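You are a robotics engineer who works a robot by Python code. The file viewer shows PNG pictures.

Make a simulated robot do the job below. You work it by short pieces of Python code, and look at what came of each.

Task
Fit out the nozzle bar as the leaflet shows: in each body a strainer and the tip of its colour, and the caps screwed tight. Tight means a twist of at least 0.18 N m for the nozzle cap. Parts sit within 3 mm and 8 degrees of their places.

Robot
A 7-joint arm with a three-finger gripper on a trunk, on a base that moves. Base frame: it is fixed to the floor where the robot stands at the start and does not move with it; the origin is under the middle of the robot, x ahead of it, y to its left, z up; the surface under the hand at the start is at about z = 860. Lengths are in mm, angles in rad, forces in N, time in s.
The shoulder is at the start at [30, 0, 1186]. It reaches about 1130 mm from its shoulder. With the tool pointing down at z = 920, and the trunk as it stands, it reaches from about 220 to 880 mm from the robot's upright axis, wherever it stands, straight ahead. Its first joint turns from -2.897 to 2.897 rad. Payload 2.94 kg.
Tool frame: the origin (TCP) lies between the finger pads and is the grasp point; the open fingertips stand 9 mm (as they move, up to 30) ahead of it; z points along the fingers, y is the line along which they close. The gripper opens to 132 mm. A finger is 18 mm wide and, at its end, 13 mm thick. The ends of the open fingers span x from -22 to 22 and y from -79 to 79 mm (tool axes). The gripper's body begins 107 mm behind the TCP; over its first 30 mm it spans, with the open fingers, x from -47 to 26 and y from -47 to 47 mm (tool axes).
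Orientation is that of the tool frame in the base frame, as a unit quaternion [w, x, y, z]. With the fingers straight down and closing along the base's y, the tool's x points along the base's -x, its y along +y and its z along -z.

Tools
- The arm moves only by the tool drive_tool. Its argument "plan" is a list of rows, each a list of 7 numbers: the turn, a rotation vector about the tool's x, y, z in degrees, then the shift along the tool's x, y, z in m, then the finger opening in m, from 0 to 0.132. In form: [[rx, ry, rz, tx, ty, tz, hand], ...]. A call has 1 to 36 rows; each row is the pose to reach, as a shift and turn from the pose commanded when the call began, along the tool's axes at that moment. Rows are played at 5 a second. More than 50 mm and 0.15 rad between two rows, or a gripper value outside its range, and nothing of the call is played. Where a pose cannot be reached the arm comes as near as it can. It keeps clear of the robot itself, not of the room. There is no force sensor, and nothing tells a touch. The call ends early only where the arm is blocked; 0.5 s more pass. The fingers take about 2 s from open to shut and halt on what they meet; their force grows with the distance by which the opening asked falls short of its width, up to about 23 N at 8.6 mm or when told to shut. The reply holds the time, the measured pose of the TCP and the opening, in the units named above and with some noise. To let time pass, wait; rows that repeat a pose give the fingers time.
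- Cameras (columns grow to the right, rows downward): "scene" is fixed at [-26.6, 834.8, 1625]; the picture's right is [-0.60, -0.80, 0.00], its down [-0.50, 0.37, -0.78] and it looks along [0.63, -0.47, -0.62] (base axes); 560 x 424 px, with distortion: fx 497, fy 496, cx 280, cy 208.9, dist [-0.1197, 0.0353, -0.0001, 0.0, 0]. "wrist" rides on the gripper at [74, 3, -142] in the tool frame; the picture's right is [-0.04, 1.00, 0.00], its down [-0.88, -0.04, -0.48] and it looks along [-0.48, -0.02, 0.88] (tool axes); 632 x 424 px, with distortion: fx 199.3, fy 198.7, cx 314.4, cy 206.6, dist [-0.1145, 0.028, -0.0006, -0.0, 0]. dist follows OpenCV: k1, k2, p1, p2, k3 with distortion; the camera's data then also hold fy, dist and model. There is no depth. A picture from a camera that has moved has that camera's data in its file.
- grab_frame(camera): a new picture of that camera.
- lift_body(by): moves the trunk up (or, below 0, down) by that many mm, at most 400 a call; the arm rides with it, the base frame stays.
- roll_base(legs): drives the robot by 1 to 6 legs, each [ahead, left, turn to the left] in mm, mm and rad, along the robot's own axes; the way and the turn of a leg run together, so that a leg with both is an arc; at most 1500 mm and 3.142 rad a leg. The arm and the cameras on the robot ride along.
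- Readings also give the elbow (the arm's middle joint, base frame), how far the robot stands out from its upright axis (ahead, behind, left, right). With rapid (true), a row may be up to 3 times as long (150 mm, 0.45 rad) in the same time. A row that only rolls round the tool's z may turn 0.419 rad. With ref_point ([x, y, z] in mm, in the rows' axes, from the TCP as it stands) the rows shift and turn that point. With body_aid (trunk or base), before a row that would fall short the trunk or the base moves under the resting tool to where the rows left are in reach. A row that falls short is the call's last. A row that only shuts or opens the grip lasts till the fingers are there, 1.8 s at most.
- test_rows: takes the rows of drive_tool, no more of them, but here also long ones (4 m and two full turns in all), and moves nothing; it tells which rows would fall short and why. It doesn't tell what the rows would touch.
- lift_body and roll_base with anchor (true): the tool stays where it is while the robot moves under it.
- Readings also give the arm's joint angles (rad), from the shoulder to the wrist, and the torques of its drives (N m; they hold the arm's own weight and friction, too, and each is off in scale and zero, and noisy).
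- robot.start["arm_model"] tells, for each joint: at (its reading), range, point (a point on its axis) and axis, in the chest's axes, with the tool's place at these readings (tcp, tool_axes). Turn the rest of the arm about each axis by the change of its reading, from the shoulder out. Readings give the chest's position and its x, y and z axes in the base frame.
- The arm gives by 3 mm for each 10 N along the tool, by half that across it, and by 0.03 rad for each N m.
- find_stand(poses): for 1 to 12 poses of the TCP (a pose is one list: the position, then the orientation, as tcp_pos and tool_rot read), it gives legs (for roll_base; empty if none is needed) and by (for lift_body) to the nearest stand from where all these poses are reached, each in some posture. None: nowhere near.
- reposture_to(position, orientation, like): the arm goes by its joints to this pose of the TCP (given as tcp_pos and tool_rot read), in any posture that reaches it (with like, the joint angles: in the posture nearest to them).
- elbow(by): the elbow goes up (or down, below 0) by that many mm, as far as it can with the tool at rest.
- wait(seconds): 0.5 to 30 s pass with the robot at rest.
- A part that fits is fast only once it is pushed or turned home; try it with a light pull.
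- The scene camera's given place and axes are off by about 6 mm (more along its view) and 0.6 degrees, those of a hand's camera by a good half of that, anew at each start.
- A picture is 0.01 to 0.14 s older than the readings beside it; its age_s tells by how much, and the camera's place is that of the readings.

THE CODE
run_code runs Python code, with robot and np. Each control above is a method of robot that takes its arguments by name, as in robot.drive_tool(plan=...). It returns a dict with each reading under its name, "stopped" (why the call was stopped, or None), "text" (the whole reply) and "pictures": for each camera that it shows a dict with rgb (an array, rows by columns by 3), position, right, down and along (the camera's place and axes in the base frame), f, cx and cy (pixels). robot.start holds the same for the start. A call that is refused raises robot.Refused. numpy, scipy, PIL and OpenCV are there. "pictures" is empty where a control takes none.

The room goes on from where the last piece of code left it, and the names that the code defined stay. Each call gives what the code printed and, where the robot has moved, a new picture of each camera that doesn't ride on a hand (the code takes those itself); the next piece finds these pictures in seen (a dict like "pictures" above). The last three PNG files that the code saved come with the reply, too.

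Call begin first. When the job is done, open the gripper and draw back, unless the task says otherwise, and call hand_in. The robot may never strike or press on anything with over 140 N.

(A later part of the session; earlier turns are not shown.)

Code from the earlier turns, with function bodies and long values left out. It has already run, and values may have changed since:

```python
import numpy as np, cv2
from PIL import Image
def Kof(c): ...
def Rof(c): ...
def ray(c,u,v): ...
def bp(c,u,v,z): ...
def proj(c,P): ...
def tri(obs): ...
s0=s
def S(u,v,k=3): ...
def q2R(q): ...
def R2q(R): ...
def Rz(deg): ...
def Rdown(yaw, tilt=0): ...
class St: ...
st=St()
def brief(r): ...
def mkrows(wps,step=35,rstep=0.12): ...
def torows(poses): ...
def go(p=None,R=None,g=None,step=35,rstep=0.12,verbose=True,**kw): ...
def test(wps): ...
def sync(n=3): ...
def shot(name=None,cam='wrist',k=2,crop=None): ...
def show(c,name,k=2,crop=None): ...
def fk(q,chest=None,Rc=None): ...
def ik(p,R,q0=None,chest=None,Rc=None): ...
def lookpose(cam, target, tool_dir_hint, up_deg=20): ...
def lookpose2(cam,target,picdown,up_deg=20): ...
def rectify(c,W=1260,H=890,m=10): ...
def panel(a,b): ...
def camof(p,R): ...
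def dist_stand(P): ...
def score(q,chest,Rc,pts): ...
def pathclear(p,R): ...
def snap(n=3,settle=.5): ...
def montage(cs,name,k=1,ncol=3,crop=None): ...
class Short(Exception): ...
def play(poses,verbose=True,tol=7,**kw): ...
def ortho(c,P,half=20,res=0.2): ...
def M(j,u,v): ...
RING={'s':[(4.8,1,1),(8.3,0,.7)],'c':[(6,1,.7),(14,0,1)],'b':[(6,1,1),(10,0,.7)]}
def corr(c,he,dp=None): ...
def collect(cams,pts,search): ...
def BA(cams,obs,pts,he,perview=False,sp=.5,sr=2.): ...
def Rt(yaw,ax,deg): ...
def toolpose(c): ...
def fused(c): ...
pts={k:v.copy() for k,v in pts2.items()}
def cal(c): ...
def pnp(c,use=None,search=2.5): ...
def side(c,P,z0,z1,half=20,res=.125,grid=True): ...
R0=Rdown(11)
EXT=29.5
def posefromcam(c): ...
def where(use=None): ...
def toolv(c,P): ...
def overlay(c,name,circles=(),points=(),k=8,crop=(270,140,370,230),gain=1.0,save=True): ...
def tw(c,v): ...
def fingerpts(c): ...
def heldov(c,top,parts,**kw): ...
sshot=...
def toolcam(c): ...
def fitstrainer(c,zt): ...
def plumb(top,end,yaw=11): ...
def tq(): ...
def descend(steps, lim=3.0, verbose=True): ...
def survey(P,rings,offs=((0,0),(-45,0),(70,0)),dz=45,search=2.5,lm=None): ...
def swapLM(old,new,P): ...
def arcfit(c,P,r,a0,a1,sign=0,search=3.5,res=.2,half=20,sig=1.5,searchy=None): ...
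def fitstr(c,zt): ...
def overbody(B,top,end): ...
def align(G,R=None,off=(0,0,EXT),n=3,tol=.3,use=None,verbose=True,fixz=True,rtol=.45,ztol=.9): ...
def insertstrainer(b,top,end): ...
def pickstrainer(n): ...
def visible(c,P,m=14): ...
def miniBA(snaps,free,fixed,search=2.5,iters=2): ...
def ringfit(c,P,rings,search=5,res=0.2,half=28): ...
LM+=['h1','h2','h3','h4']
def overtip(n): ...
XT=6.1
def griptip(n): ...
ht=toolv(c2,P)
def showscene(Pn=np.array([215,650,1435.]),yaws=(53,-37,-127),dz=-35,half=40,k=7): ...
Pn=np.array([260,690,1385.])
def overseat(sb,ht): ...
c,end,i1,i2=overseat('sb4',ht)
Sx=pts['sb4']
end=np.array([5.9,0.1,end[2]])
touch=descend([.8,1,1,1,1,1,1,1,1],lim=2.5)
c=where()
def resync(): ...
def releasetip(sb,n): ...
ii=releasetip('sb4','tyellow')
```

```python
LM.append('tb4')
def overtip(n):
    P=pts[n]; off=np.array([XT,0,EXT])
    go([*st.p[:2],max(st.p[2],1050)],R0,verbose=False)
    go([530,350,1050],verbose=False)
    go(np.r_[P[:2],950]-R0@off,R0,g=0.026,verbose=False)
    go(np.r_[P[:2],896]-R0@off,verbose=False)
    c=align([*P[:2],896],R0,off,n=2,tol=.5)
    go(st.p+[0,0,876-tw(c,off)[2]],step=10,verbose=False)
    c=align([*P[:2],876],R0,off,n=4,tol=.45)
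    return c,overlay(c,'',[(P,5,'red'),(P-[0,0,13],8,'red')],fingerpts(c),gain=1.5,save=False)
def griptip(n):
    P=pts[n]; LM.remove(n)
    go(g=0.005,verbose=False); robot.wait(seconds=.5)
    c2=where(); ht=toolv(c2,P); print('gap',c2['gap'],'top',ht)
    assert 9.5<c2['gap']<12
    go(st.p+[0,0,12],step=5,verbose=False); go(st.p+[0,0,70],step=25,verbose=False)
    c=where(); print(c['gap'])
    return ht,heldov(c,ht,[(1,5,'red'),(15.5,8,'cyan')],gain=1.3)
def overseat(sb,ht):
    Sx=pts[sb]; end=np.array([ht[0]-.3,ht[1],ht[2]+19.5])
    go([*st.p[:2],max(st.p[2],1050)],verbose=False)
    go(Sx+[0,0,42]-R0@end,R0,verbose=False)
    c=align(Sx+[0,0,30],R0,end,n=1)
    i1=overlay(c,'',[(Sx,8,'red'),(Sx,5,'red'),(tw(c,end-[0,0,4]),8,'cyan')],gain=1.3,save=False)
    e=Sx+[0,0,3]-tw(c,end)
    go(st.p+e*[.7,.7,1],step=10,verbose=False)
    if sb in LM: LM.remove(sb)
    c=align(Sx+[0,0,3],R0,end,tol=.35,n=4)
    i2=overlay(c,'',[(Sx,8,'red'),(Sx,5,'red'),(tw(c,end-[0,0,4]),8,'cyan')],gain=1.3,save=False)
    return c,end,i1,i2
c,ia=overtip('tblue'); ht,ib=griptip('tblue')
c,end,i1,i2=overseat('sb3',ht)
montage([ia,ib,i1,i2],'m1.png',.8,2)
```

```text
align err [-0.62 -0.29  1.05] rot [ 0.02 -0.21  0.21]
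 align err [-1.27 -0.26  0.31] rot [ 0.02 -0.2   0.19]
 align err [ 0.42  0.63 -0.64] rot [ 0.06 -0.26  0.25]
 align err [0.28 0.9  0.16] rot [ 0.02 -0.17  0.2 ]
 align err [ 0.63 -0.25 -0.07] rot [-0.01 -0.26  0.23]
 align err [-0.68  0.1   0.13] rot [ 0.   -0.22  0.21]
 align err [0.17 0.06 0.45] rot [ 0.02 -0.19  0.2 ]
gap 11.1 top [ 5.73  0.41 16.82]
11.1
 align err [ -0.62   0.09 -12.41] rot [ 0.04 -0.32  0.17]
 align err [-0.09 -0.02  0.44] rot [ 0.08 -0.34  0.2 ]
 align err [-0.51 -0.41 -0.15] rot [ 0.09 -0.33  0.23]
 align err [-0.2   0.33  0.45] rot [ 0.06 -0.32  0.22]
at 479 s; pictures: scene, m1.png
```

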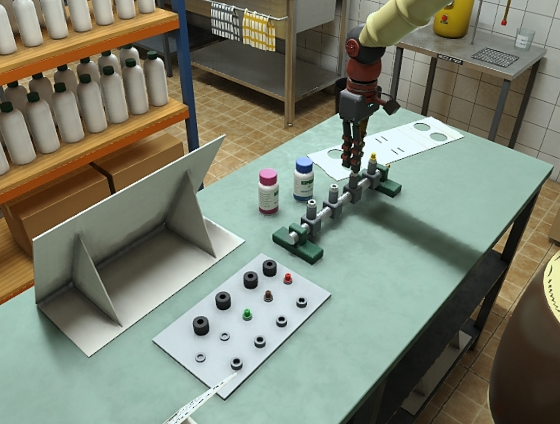

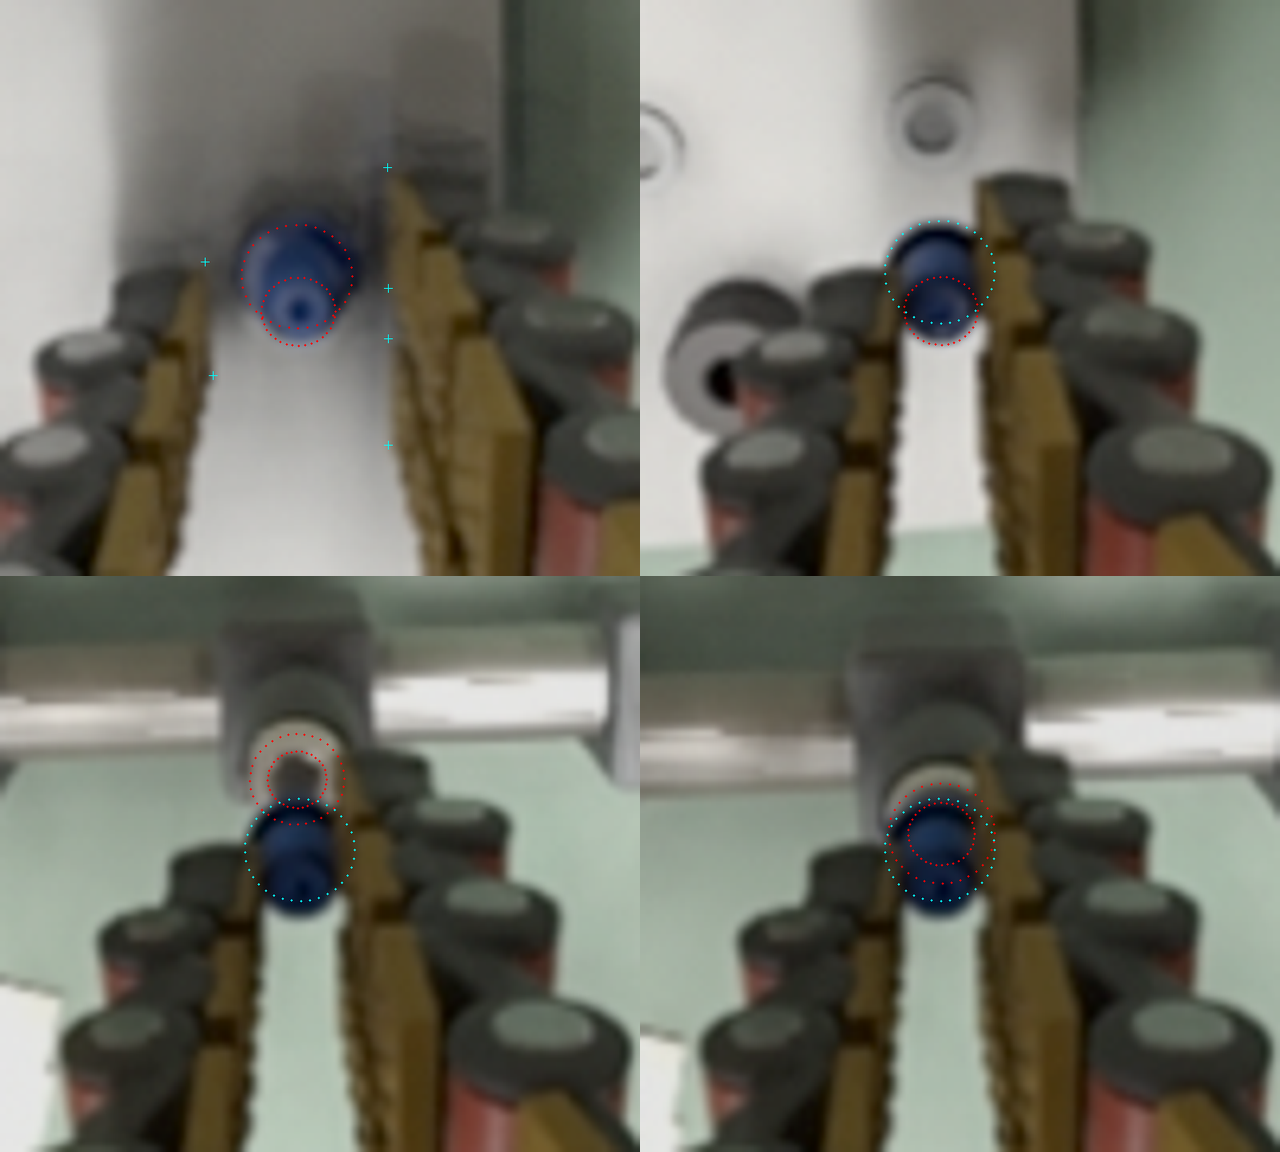

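```python
def seattip(sb,end):
    Sx=pts[sb]
    touch=descend([.8,1,1,1,1,1,1,1,1,1],lim=2.5,verbose=False)
    c=where(); d=tw(c,end)-Sx; print('touch',touch,d)
    if not touch or d[2]>-2.8:
        overlay(c,'w.png',[(Sx,8,'red'),(tw(c,end-[0,0,4]),8,'cyan')],gain=1.4); raise Short()
    ii=releasetip(sb,None); LM.append('tb'+sb[2]); return ii
ii=seattip('sb3',end); montage(ii,'m2.png',.8,3)
c,ia=overtip('tgreen'); ht,ib=griptip('tgreen')
c,end,i1,i2=overseat('sb2',ht)
montage([ia,ib,i1,i2],'m1.png',.55,4)
```

```text
touch True [-0.4   0.07 -3.12]
tip top [-0.01 -0.52 15.72] vs body [-0.39 -1.22 23.96] [array([-0.2,  0.1]), array([ 0., -0.]), array([ 0.2, -0. ])]
 align err [ 0.29 -0.56  0.8 ] rot [ 0.15  0.27 -0.27]
 align err [ 0.49 -0.04 -0.39] rot [ 0.09  0.25 -0.31]
 align err [-0.17  0.65  0.42] rot [ 0.1   0.22 -0.27]
 align err [ 0.12 -0.14  0.57] rot [ 0.09  0.21 -0.31]
gap 11.3 top [ 6.46 -0.47 16.72]
11.3
 align err [  0.34  -0.19 -11.23] rot [ 0.16  0.25 -0.3 ]
 align err [ 0.08 -0.27 -0.06] rot [ 0.13  0.22 -0.31]
 align err [-0.55 -0.11 -0.57] rot [ 0.11  0.21 -0.28]
 align err [ 0.3  -0.17  0.28] rot [ 0.11  0.25 -0.25]
at 516 s; pictures: scene, m2.png, m1.png
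```

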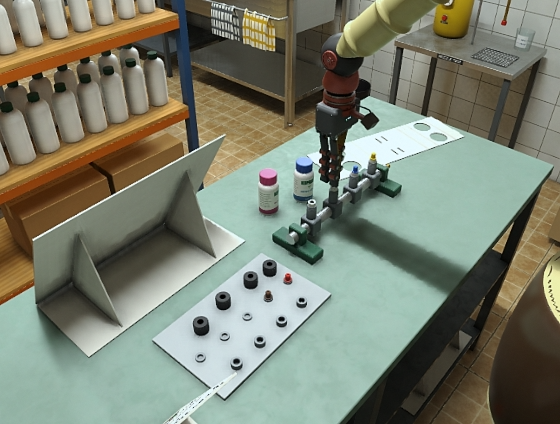

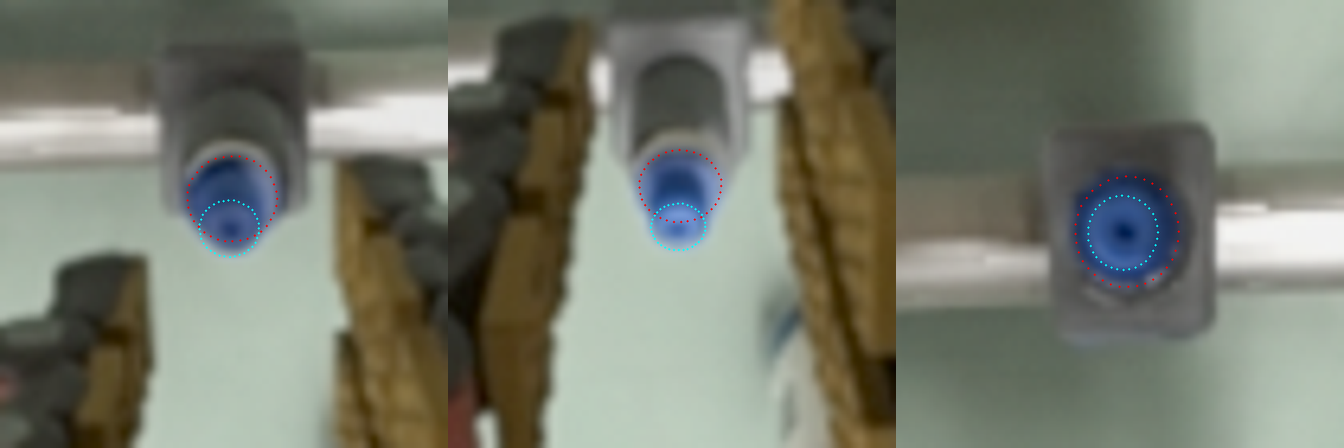

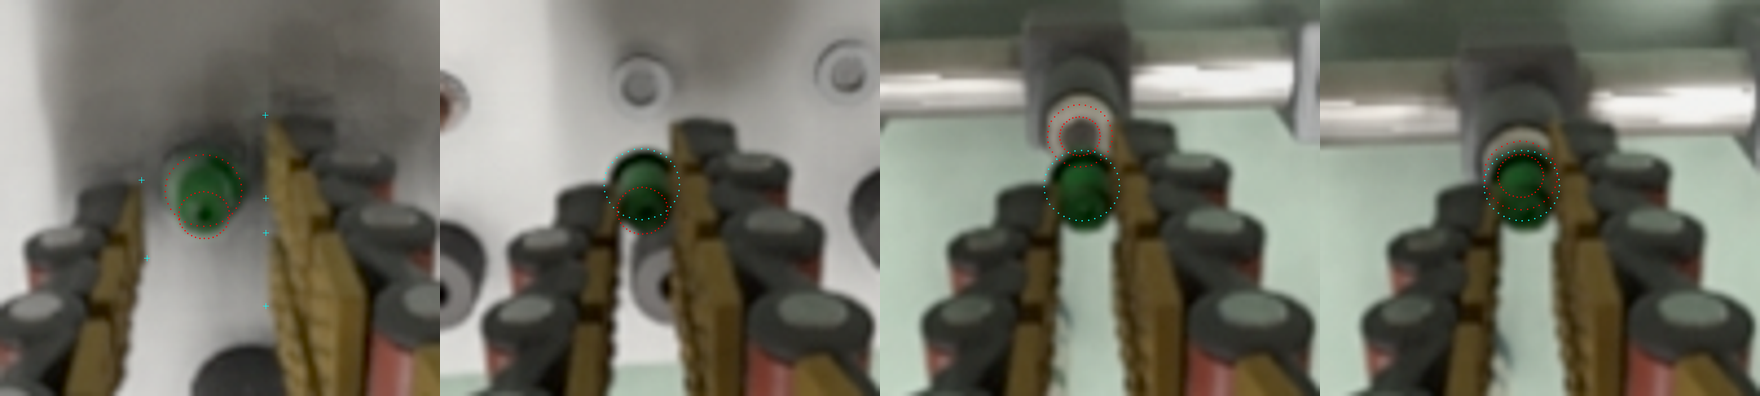

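```python
end[1]=0.05
c=align(pts['sb2']+[0,0,3],R0,end,tol=.35,n=3)
ii=seattip('sb2',end); montage(ii,'m2.png',.8,3)
c,ia=overtip('tred'); ht,ib=griptip('tred'); ht[1]=0.05
c,end,i1,i2=overseat('sb1',ht)
montage([ia,ib,i1,i2],'m1.png',.55,4)
```

```text
align err [ 0.42 -0.68  0.27] rot [ 0.1   0.25 -0.24]
 align err [-0.18 -0.32 -0.33] rot [ 0.17  0.13 -0.24]
touch True [ 0.44  0.42 -3.12]
tip top [ 0.41 -0.22 15.7 ] vs body [ 0.22  0.01 24.34] [array([-0.,  0.]), array([-0.4,  0. ]), array([ 0.6, -0. ])]
 align err [ 0.02 -0.82 -0.03] rot [-0.44 -0.01  0.34]
 align err [ 0.29 -0.68 -0.37] rot [-0.46 -0.01  0.35]
 align err [-0.49  0.27 -0.59] rot [-0.04 -0.06  0.07]
 align err [-0.98 -0.59  1.03] rot [ 0.02 -0.    0.09]
 align err [-0.09  0.39  0.55] rot [-0.02  0.03  0.07]
gap 10.9 top [ 6.95  0.47 17.09]
10.9
 align err [ -0.21  -0.32 -12.03] rot [ 0.01 -0.07 -0.05]
 align err [ 0.6  -0.29 -0.09] rot [-0.32  0.12 -0.04]
 align err [-0.62  0.05 -0.21] rot [-0.3   0.11  0.03]
 align err [ 0.19 -0.27 -0.38] rot [-0.24  0.08  0.03]
at 551 s; pictures: scene, m2.png, m1.png
```

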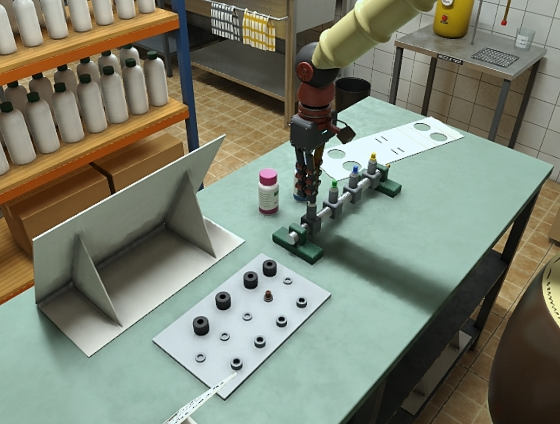

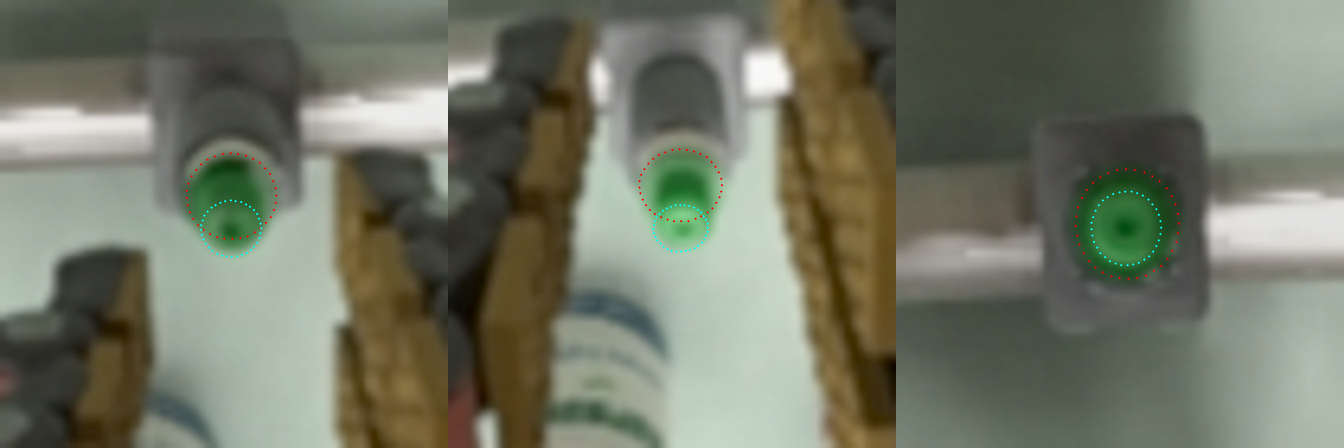

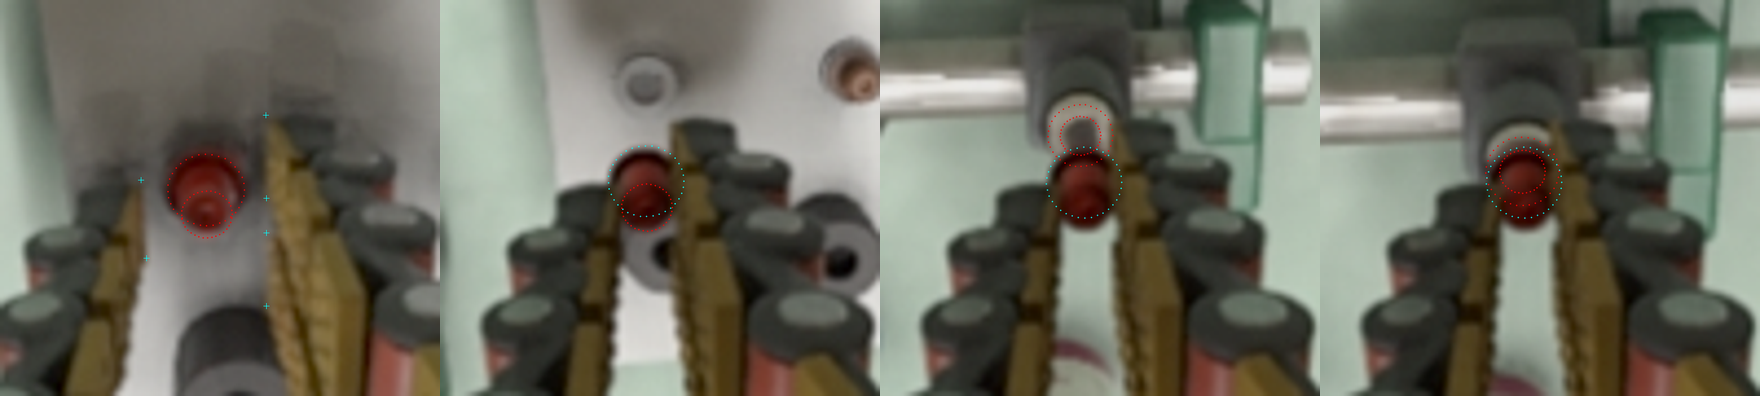

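```python
ii=seattip('sb1',end)
TOPV={}
for k in '1234':
    B=pts['b'+k]
    go(B+Rz(11)@np.array([77,-3,0])+[0,0,62],R0,verbose=False)
    TOPV[k]=where()
montage([ortho(TOPV[k],pts['b'+k],20,.1) for k in '1234']+[ortho(TOPV[k],np.r_[pts['b'+k][:2],983.5],20,.1) for k in '1234'],'m1.png',1,4)
go([640,150,1060],R0,verbose=False); go(g=0.132,verbose=False)
VS2=[]
for P,R in [([600,215,1015],Rt(11,'y',-28)),([630,60,1015],Rt(11,'y',-28))]:
    go(P,R,verbose=False); VS2.append(where())
montage([side(VS2[j],pts[n],935,1000) for j,n in ((0,'b1'),(0,'b2'),(1,'b3'),(1,'b4'))],'m2.png',1,4)
```

```text
touch True [ 0.1   0.24 -2.74]
Traceback (most recent call last):
  File "code56", line 2, in <module>
    ii=seattip('sb1',end)
  File "code54", line 7, in seattip
    overlay(c,'w.png',[(Sx,8,'red'),(tw(c,end-[0,0,4]),8,'cyan')],gain=1.4); raise Short()
                                                                             ^^^^^^^^^^^^^
Short
at 556 s; pictures: scene, w.png
```

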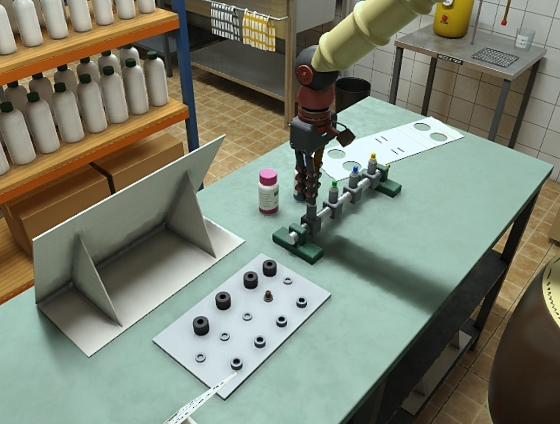

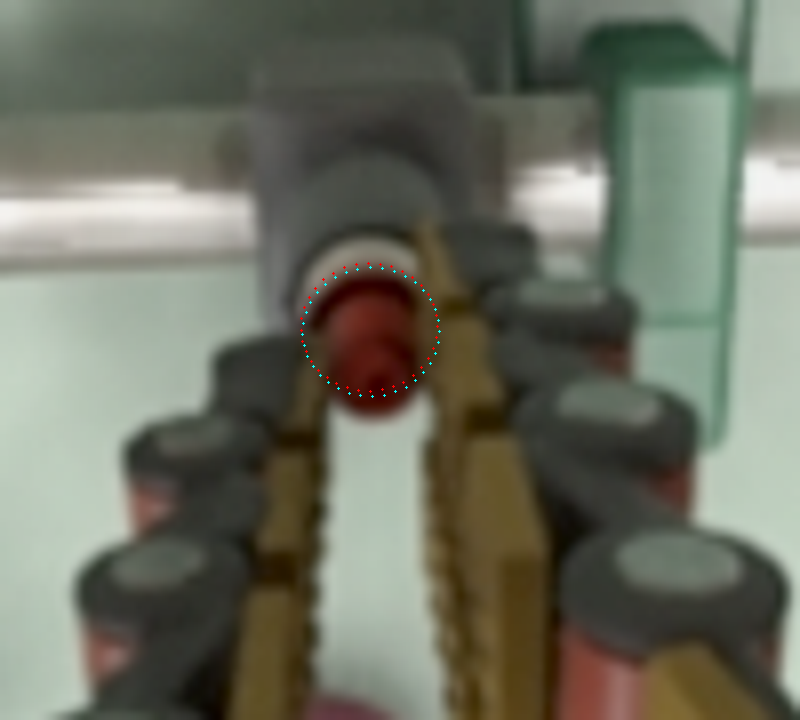

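```python
ii=releasetip('sb1',None); LM.append('tb1')
TOPV={}
for k in '1234':
    B=pts['b'+k]
    go(B+Rz(11)@np.array([77,-3,0])+[0,0,66],R0,verbose=False)
    TOPV[k]=where()
montage([ortho(TOPV[k],pts['b'+k],20,.1) for k in '1234'],'m1.png',1,4)
go([640,150,1060],R0,verbose=False); go(g=0.132,verbose=False)
VS2=[]
for P,R in [([600,215,1015],Rt(11,'y',-28)),([630,60,1015],Rt(11,'y',-28))]:
    go(P,R,verbose=False); VS2.append(where())
montage([side(VS2[j],pts[n],935,1000) for j,n in ((0,'b1'),(0,'b2'),(1,'b3'),(1,'b4'))],'m2.png',1,4)
```

```text
tip top [ 0.82  0.6  15.4 ] vs body [ 0.64  0.72 23.85] [array([-0.1,  0.1]), array([ 0. , -0.1]), array([ 0.1, -0. ])]
at 579 s; pictures: scene, m1.png, m2.png
```

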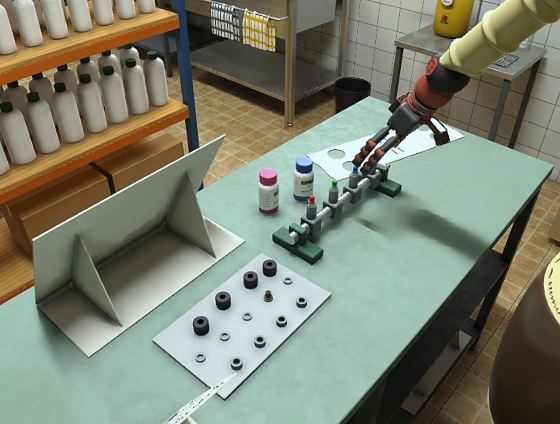

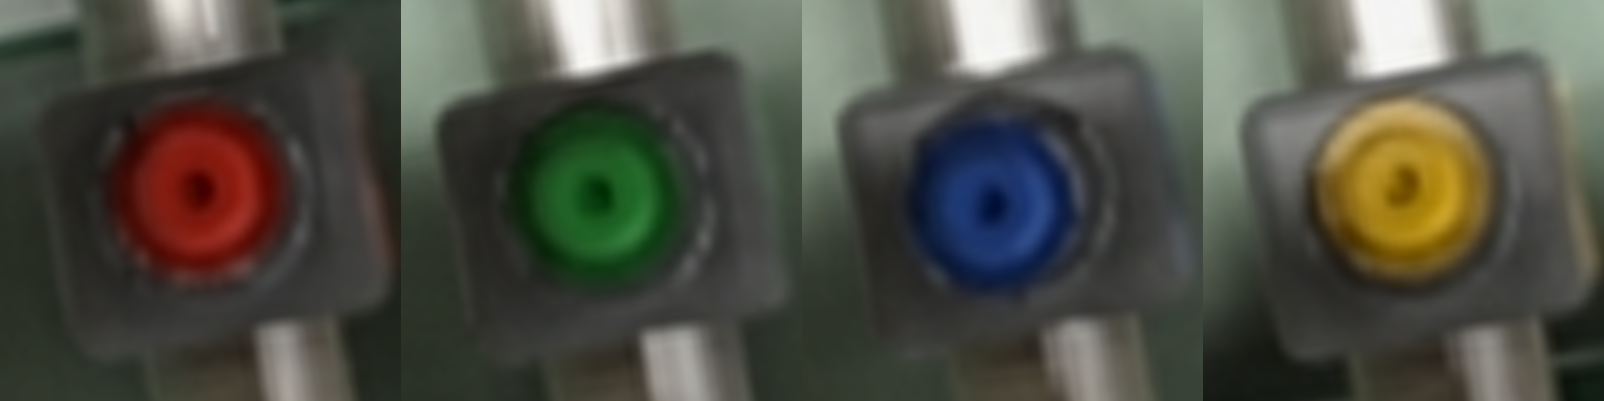

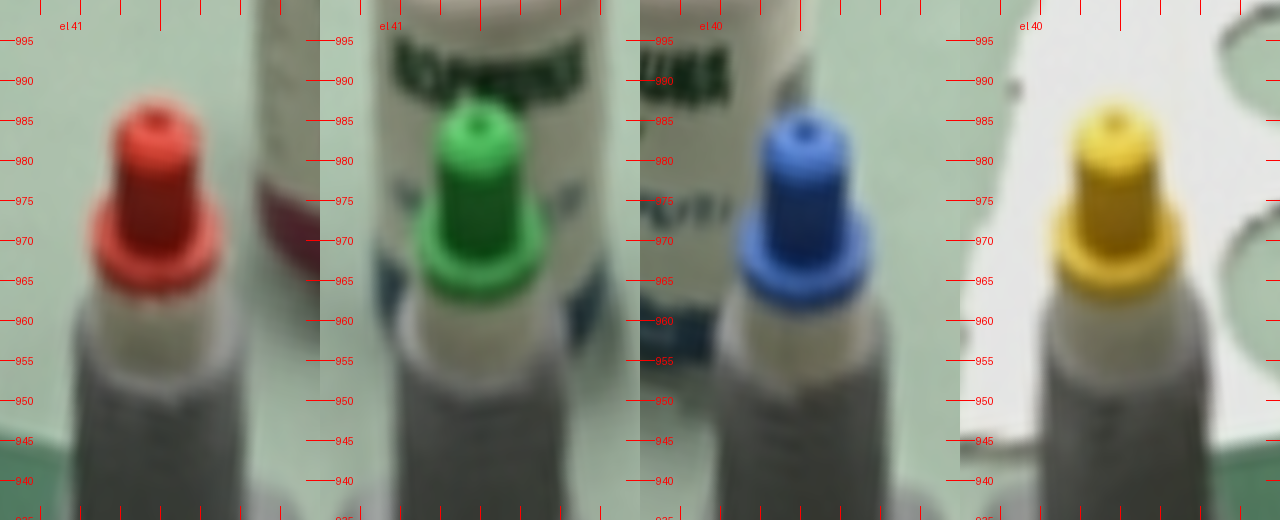

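```python
go([600,150,1070],R0,verbose=False); go(g=0.040,verbose=False)
# empty tip seats are not used as landmarks
def overcap(n):
    P=pts[n]
    go([*st.p[:2],max(st.p[2],1060)],R0,verbose=False)
    go([530,350,1060],verbose=False)
    go([*P[:2],975],R0,g=0.040,verbose=False)
    go([*P[:2],930],verbose=False)
    c=align([*P[:2],900],R0,[0,.3,EXT],n=2,tol=.5,rtol=.3)
    Q,s=ringfit(c,P,RING['c'],3); print('cap seen at',Q-P)
    go(st.p+[0,0,873-tw(c,[0,0,EXT])[2]],step=10,verbose=False)
    c=align([*P[:2],873],R0,[0,.3,EXT],n=4,tol=.4,rtol=.3)
    return c,overlay(c,'',[(P,14,'red'),(P,6,'red')],fingerpts(c),gain=1.7,save=False)
def gripcap(n):
    P=pts[n]; LM.remove(n)
    go(g=0.018,verbose=False); robot.wait(seconds=.5)
    c2=where(); ht=toolv(c2,P); print('gap',c2['gap'],'top',ht)
    assert 25<c2['gap']<29.5
    go(st.p+[0,0,12],step=5,verbose=False); go(st.p+[0,0,70],step=25,verbose=False)
    c=where(); print(c['gap'])
    return ht,c
c,ia=overcap('c4'); ht,c=gripcap('c4')
montage([ia,heldov(c,ht,[(0,14,'red'),(0,6,'red'),(25.3,14,'cyan')],gain=1.7)],'m1.png',1,2)
```

```text
align err [-0.92 -0.57 -0.75] rot [-0.04 -0.19  0.3 ]
 align err [-0.05 -0.29 -0.56] rot [ 0.03 -0.21  0.32]
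cap seen at [ 0.25 -0.25  0.  ]
 align err [ 0.11 -0.77  0.47] rot [ 0.01 -0.3   0.24]
 align err [ 0.08 -0.19 -0.45] rot [ 0.02 -0.27  0.3 ]
gap 27.9 top [ 0.2   0.11 12.16]
27.9
at 596 s; pictures: scene, m1.png
```

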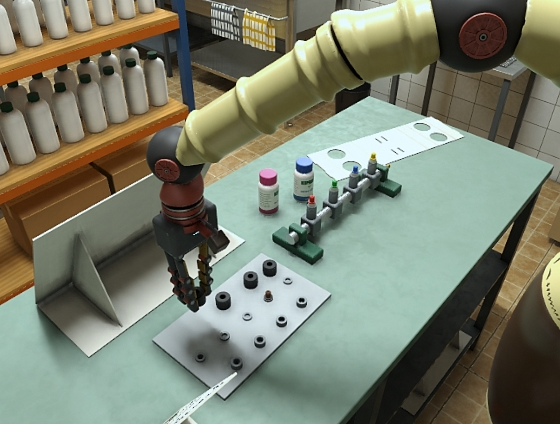

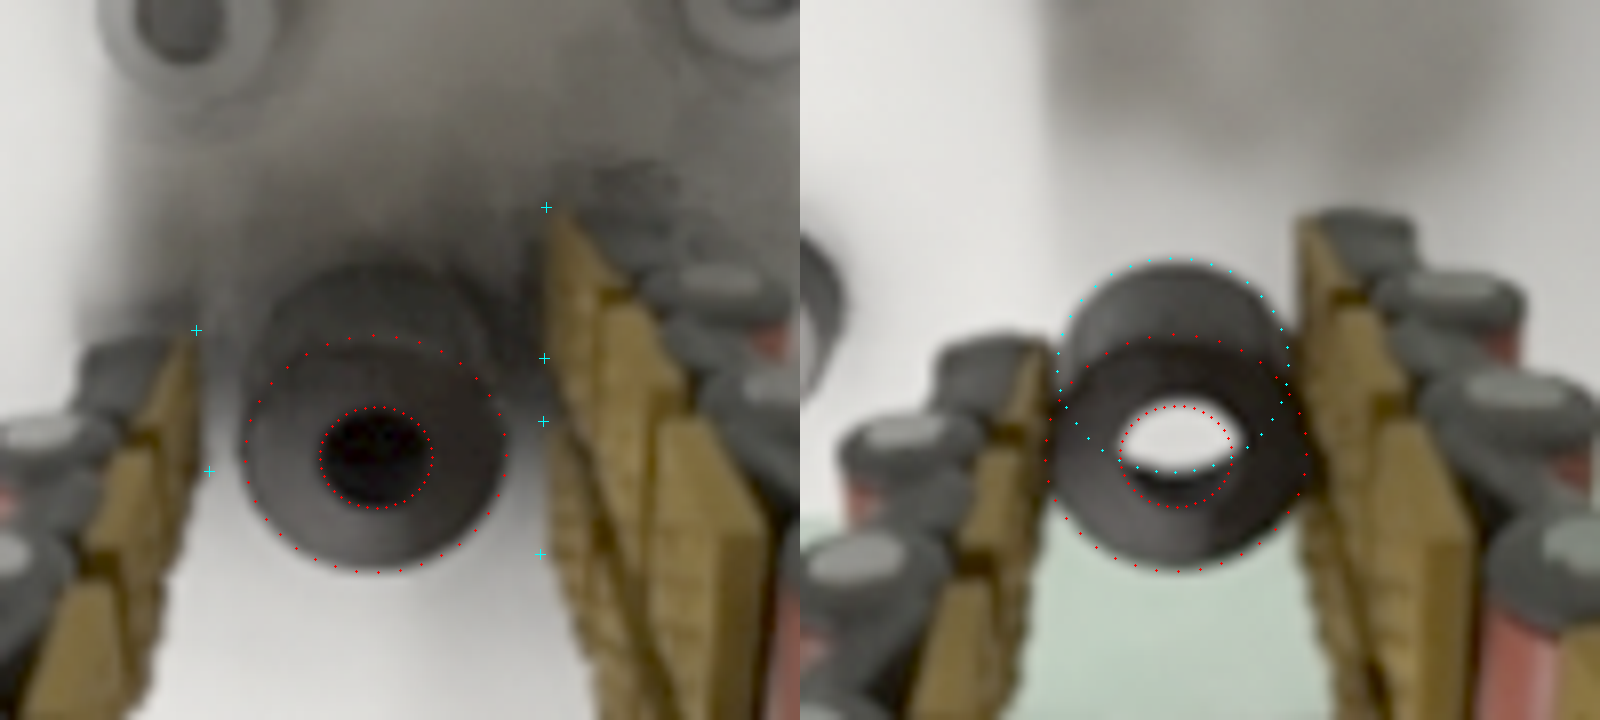

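```python
Pn=np.array([300,620,1330.])
for t in (70,85,100,115):
    R=Rt(-33,'y',t); q,e=ik(Pn,R,[-.9,.4,.3,1.1,1.0,1.6,1.0]); print(t,R[:,2],q,e,fk(q)[2][5])
r=test([([400,480,1250],Rdown(0)),(Pn,Rdown(-33)),(Pn,Rt(-33,'y',45)),(Pn,Rt(-33,'y',85))])
```

```text
70 [-0.79  0.51 -0.34] [-0.67  0.3   0.44  1.37  1.11  1.65  0.95] 0.0004529326979203971 [ 511.18  482.79 1421.69]
85 [-0.84  0.54 -0.09] [-0.65  0.37  0.48  1.38  1.29  1.78  0.86] 0.0005186362752136709 [ 523.88  474.54 1353.38]
100 [-0.83  0.54  0.17] [-0.66  0.45  0.52  1.38  1.46  1.93  0.8 ] 0.0006110173764250059 [ 521.33  476.2  1283.48]
115 [-0.76  0.49  0.42] [-0.69  0.11  1.65  0.32  1.83  2.    1.18] 12.375058468482967 [ 499.12  486.03 1222.45]
every row is in reach
at 596 s; pictures: scene
```

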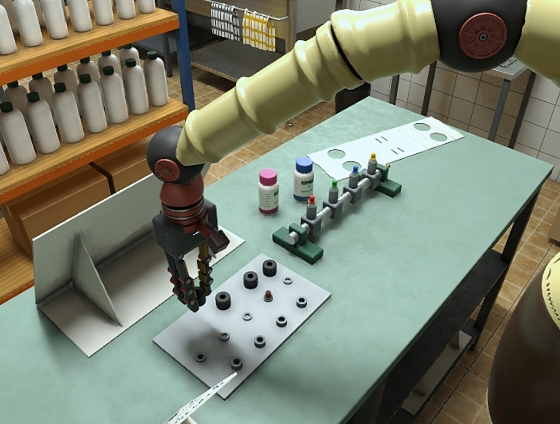

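```python
go([*st.p[:2],1060],verbose=False); go([400,480,1250],Rdown(0),verbose=False); go(Pn,Rdown(-33),verbose=False); go(Pn,Rt(-33,'y',45),verbose=False); go(Pn,Rt(-33,'y',88))
sc=sshot(4); u,v=proj(s0,Pn+st.R@[0,0,35])[0].astype(int); print(np.linalg.norm(Pn+st.R@[0,0,37]-s0['position']))
Image.fromarray((255*(sc['rgb'][v-35:v+35,u-35:u+35]/255.)**.55).astype(np.uint8)).resize((840,840),Image.BICUBIC).save('m1.png')
go(Pn,Rt(-33,'y',45),verbose=False); go(Pn,Rdown(-33),verbose=False); go([400,480,1250],R0,verbose=False); go([560,250,1090],R0)
```

```text
t 607.9 tcp [299.9, 619.7, 1330.9] err [-0.1 -0.3  0.9] rerr [-0.09  0.25 -0.44] gap 27.9 stop None q [-0.649, 0.302, 0.628, 1.286, 1.335, 1.82, 0.885]
461.5773013207814
t 616.5 tcp [558.4, 251.2, 1089.0] err [-1.6  1.2 -1. ] rerr [-0.13  0.1  -0.45] gap 27.9 stop None q [-0.291, 0.105, 0.682, 1.477, -0.002, 0.878, 0.106]
at 616 s; pictures: scene, m1.png
```

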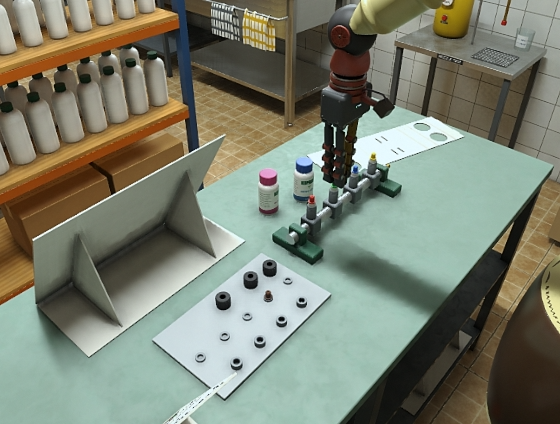

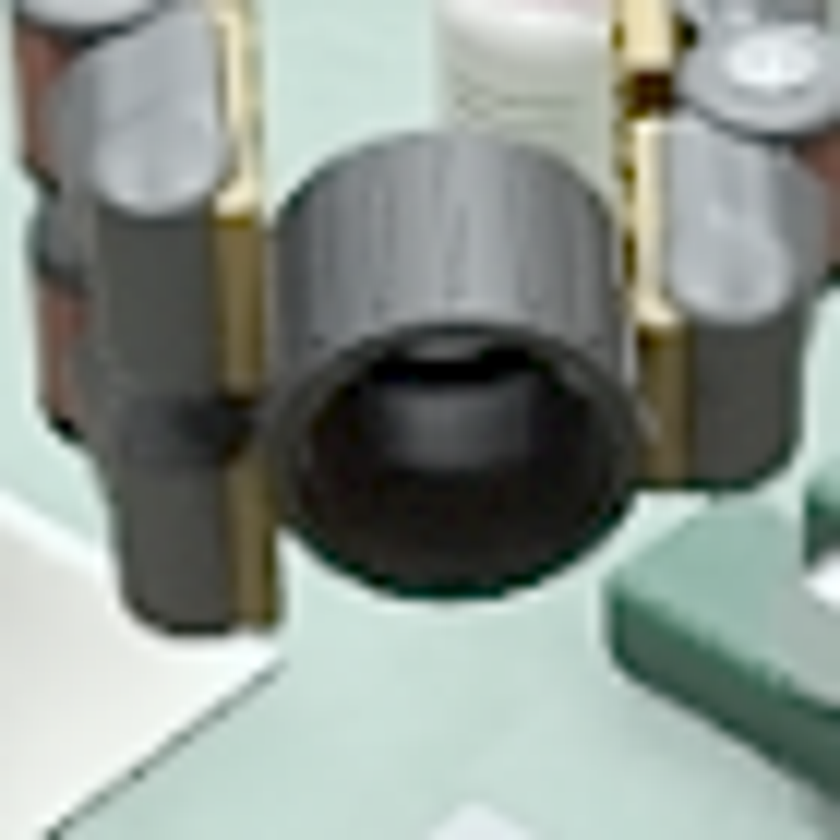

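```python
def fitcap(c,zt):
    ct=toolcam(c)
    bot,s2=arcfit(ct,np.array([0,0,zt+25.3]),14,-60,60,1,2.5,half=24)
    top,s=arcfit(ct,np.array([0,0,zt]),14,130,230,1,2.5,half=24)
    print('capfit',top,bot,c['gap']); return top,bot
c=where(); top,bot=fitcap(c,ht[2])
def overbodycap(k,ht):
    B=pts['b'+k]; T=pts['tb'+k]; A=np.r_[B[:2]*.35+T[:2]*.65,B[2]]
    end=np.array([ht[0],ht[1],ht[2]+25.3])
    go([*st.p[:2],max(st.p[2],1065)],verbose=False)
    go(A+[0,0,60]-R0@end,R0,verbose=False)
    c=align(A+[0,0,55],R0,end,n=1,rtol=.3)
    i1=overlay(c,'',[(T,5,'red'),(B,10,'red'),(tw(c,end),14,'cyan')],gain=1.5,save=False)
    if 'tb'+k in LM: LM.remove('tb'+k)
    go(st.p+(A+[0,0,27]-tw(c,end))*[.7,.7,1],step=10,verbose=False)
    c=align(A+[0,0,27],R0,end,tol=.4,n=3,rtol=.3)
    i2=overlay(c,'',[(T,5,'red'),(B,10,'red'),(tw(c,end),14,'cyan')],gain=1.5,save=False)
    return c,A,end,i1,i2
c,A,end,i1,i2=overbodycap('4',ht)
touch=descend([3,4,5,5,3],verbose=False)
c=align(A+[0,0,7],R0,end,tol=.4,n=2,fixz=False)
i3=overlay(c,'',[(pts['tb4'],5,'red'),(tw(c,end),14,'cyan')],gain=1.5,save=False)
montage([i1,i2,i3],'m1.png',.7,3); print(touch)
```

```text
capfit [ 0.2   0.4  12.16] [ 0.1   0.3  37.46] 27.9
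 align err [ 0.98  0.08 -4.  ] rot [-0.01 -0.19  0.  ]
 align err [-1.05 -0.78  0.29] rot [ 0.   -0.17  0.02]
 align err [-0.59  0.71 -1.08] rot [ 0.04 -0.12 -0.03]
 align err [ 0.27 -0.27 -0.05] rot [ 0.02 -0.14 -0.05]
 align err [ 0.73  0.74 -0.18] rot [ 0.04 -0.12 -0.02]
 align err [ 0.02 -0.49 -0.24] rot [ 0.05 -0.15 -0.08]
 align err [-0.64 -0.28  0.84] rot [-0.03 -0.11 -0.05]
False
at 630 s; pictures: scene, m1.png
```

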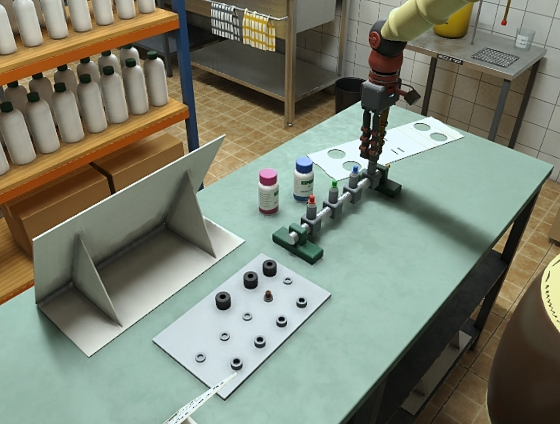

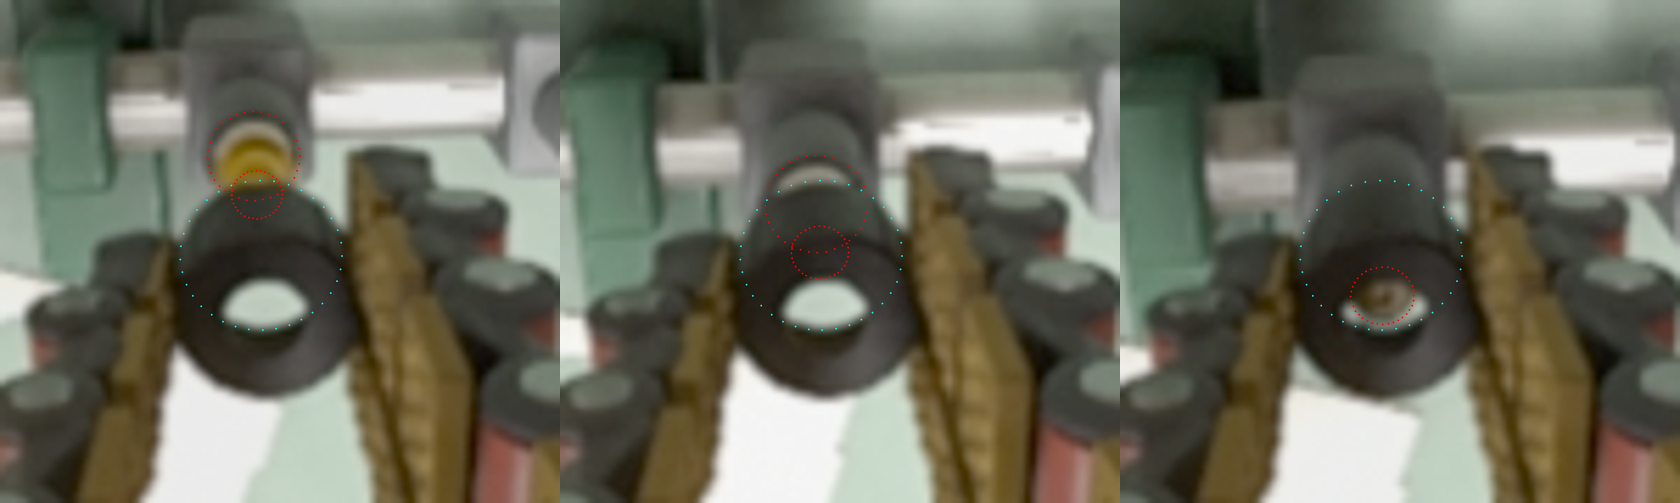

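```python
go(st.p+[-.3,-.1,-1],verbose=False)
touch=descend([1.5]*6+[1]*10,lim=2.5)
c=where(); print(touch,tw(c,end)-A)
overlay(c,'w.png',[(pts['tb4'],5,'red'),(tw(c,end),14,'cyan'),(tw(c,ht),6.5,'cyan')],gain=1.5);
```

```text
down 1.5 tcp [670.9, 26.1, 1002.1] dz -0.3 F 0.0 [  1.45 -43.96 -28.12  -7.53  -0.15   0.08]
  down 3.0 tcp [670.9, 25.9, 999.6] dz -1.3 F -0.1 [  0.72 -43.19 -28.93  -6.68  -0.23   0.24]
  down 4.5 tcp [671.8, 25.3, 997.6] dz -1.8 F -0.0 [  0.86 -43.36 -28.71  -7.07  -0.23   0.13]
  down 6.0 tcp [670.6, 26.1, 997.6] dz -0.3 F 0.7 [  1.44 -43.49 -27.86  -7.45  -0.25   0.13]
  down 7.5 tcp [671.5, 26.3, 996.3] dz -0.1 F 0.0 [  0.99 -43.75 -28.09  -8.18  -0.27   0.12]
  down 9.0 tcp [672.6, 27.3, 994.5] dz -0.4 F 1.0 [  0.57 -42.83 -27.92  -6.86  -0.2    0.2 ]
  down 10.0 tcp [672.6, 27.4, 994.2] dz 0.3 F 1.3 [  0.6  -42.43 -27.61  -6.85  -0.29   0.22]
  down 11.0 tcp [672.1, 26.5, 992.1] dz -0.8 F 4.7 [  0.89 -40.05 -26.49  -6.92   0.     0.72]
True [ 0.22  0.12 -5.04]
at 636 s; pictures: scene, w.png
```

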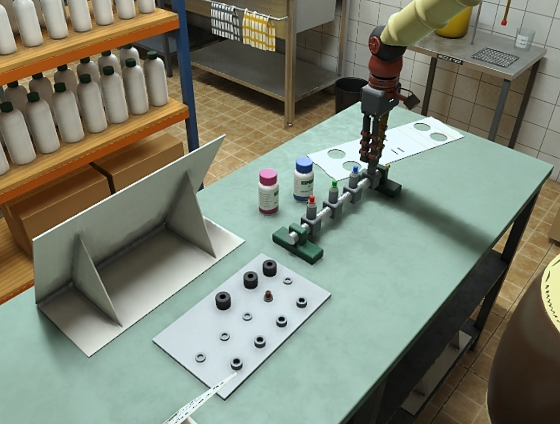

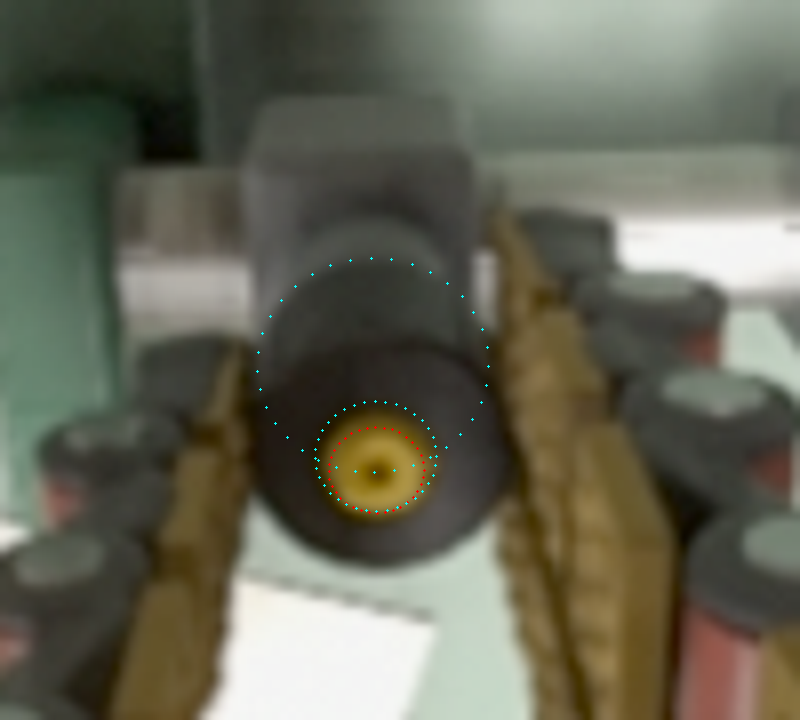

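```python
def fval():
    lever=np.linalg.norm(st.p[:2]-np.array(st.last['chest position'][:2]))/1000; t=tq(); return (t[1]+t[2])/(2*lever-.33)
F0=(-43.5-28.3)/(2*np.linalg.norm(st.p[:2]-np.array(st.last['chest position'][:2]))/1000-.33)
def turn(deg,dz=0,axis=(0.1,0.3,0),rstep=.13):
    a=np.array(axis,float); Rn=Rz(-deg)@st.R
    return go(st.p+st.R@a-Rn@a+[0,0,dz],Rn,rstep=rstep,verbose=False)
def yawnow(R=None):
    R=q2R(st.last['tool_rot']) if R is None else R
    return np.degrees(np.arctan2(-R[1,0],-R[0,0]))
def screw(total,step=15,tlim=.3,Ft=4,verbose=True):
    done=0;dz=0;log=[]
    while done<total-1e-6:
        s=min(step,total-done)
        if st.last['joint angles'][6]+np.radians(s)>2.95: print('joint 7 near its end'); break
        turn(s,dz); done+=s
        F=fval()-F0; t7=tq()[6]; dz=float(np.clip((F-Ft)*.15,-.6,.5))
        log.append((done,t7))
        if verbose: print('  %3.0f'%done,'q7 %.3f'%st.last['joint angles'][6],'t7 %.2f'%t7,'F %.1f'%F,'tcp',st.last['tcp_pos'],'cmdz %.1f'%st.p[2],'gap',st.last['finger_gap'],tq()[[0,4,5]])
        if abs(t7)>tlim: return done,True
    return done,False
d,tight=screw(180)
c=where(); print(d,tight,tw(c,end)-A)
overlay(c,'w.png',[(pts['tb4'],5,'red'),(tw(c,end),14,'cyan'),(tw(c,ht),6.5,'cyan')],gain=1.5);
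```

```text
15 q7 -0.035 t7 -0.09 F 2.5 tcp [672.1, 26.0, 991.6] cmdz 992.9 gap 27.9 [ 0.43 -0.07  0.46]
   30 q7 0.232 t7 -0.03 F 3.6 tcp [672.4, 25.3, 992.9] cmdz 992.7 gap 27.9 [0.44 0.03 0.93]
   45 q7 0.506 t7 -0.19 F 2.7 tcp [671.9, 25.2, 991.1] cmdz 992.6 gap 27.9 [-2.07  0.2   1.13]
   60 q7 0.768 t7 -0.09 F 2.8 tcp [671.8, 25.0, 991.0] cmdz 992.4 gap 27.9 [-0.64  0.34  1.1 ]
   75 q7 1.021 t7 0.00 F 2.6 tcp [670.5, 25.2, 990.3] cmdz 992.3 gap 27.9 [-0.76  0.35  0.74]
   90 q7 1.281 t7 -0.18 F 1.4 tcp [670.3, 25.1, 989.9] cmdz 992.1 gap 27.9 [-1.43  0.25  0.67]
  105 q7 1.538 t7 -0.10 F 3.7 tcp [670.0, 25.2, 989.9] cmdz 991.7 gap 27.9 [-1.09  0.29  1.01]
  120 q7 1.806 t7 -0.05 F 1.4 tcp [670.3, 24.9, 990.2] cmdz 991.6 gap 27.9 [-1.19  0.19  0.75]
  135 q7 2.070 t7 0.11 F -0.7 tcp [670.6, 24.1, 988.8] cmdz 991.2 gap 27.9 [-1.15  0.07  0.45]
  150 q7 2.327 t7 0.05 F 0.7 tcp [670.5, 24.2, 988.6] cmdz 990.6 gap 27.9 [-1.33  0.14  0.97]
  165 q7 2.592 t7 0.01 F 1.6 tcp [670.6, 24.3, 988.5] cmdz 990.1 gap 27.9 [-1.14  0.26  1.02]
  180 q7 2.852 t7 -0.06 F 1.5 tcp [670.6, 24.4, 988.4] cmdz 989.8 gap 27.9 [-1.14  0.31  0.88]
180 False [-0.24 -0.2  -9.04]
at 648 s; pictures: scene, w.png
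```

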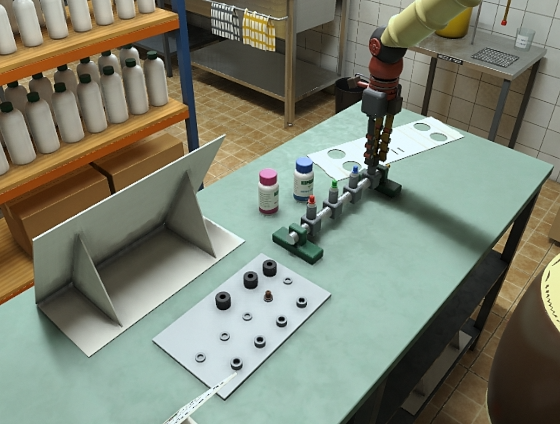

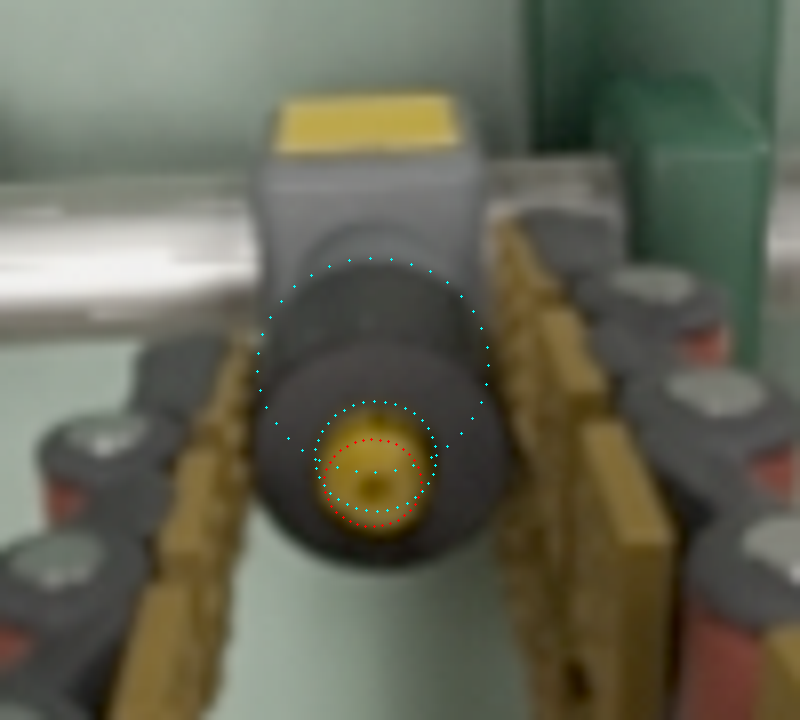

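```python
print(st.p)
go(g=0.042); f=fused(snap(1,.5)); print(f['p'],tq())
turn(-180); c=where(); print(c['p'],fused(c)['p'],tq())
def landmarkcheck(c,ns):
    for n in ns:
        if visible(c,pts[n]): print(n,ringfit(c,pts[n],RING[n[0]],3)[0]-pts[n])
cc=cal(snap(2,0)); landmarkcheck(cc,['tb1','tb2','tb3','tb4','Lb','Lp'])
Q,s=arcfit(c,np.r_[A[:2],976.3],14,0,360,0,3,half=24); print(Q-A,toolv(c,Q))
overlay(c,'w.png',[(pts['tb4'],5,'red'),(Q,14,'cyan')],gain=1.5);
```

```text
[672.53  26.6  989.79]
t 649.2 tcp [671.2, 26.6, 989.3] err [-1.33  0.   -0.49] rerr [ 0.1   0.13 -0.33] gap 42.2 stop None q [0.098, 0.454, 0.628, 1.236, 0.003, 0.822, 2.855]
[671.55  27.37 989.16] [  0.58 -43.57 -28.35  -7.49  -0.24   0.09   0.08]
[672.67  25.67 989.52] [672.06  25.27 989.58] [  0.61 -43.57 -28.29  -7.07  -0.2    0.16   0.09]
tb2 [-0.85  1.2   0.  ]
tb3 [-1.35  1.1   0.  ]
Lp [-0.45  2.45  0.  ]
[ 0.6  -1.3  16.24] [-0.35 -1.15 13.21]
at 656 s; pictures: scene, w.png
```

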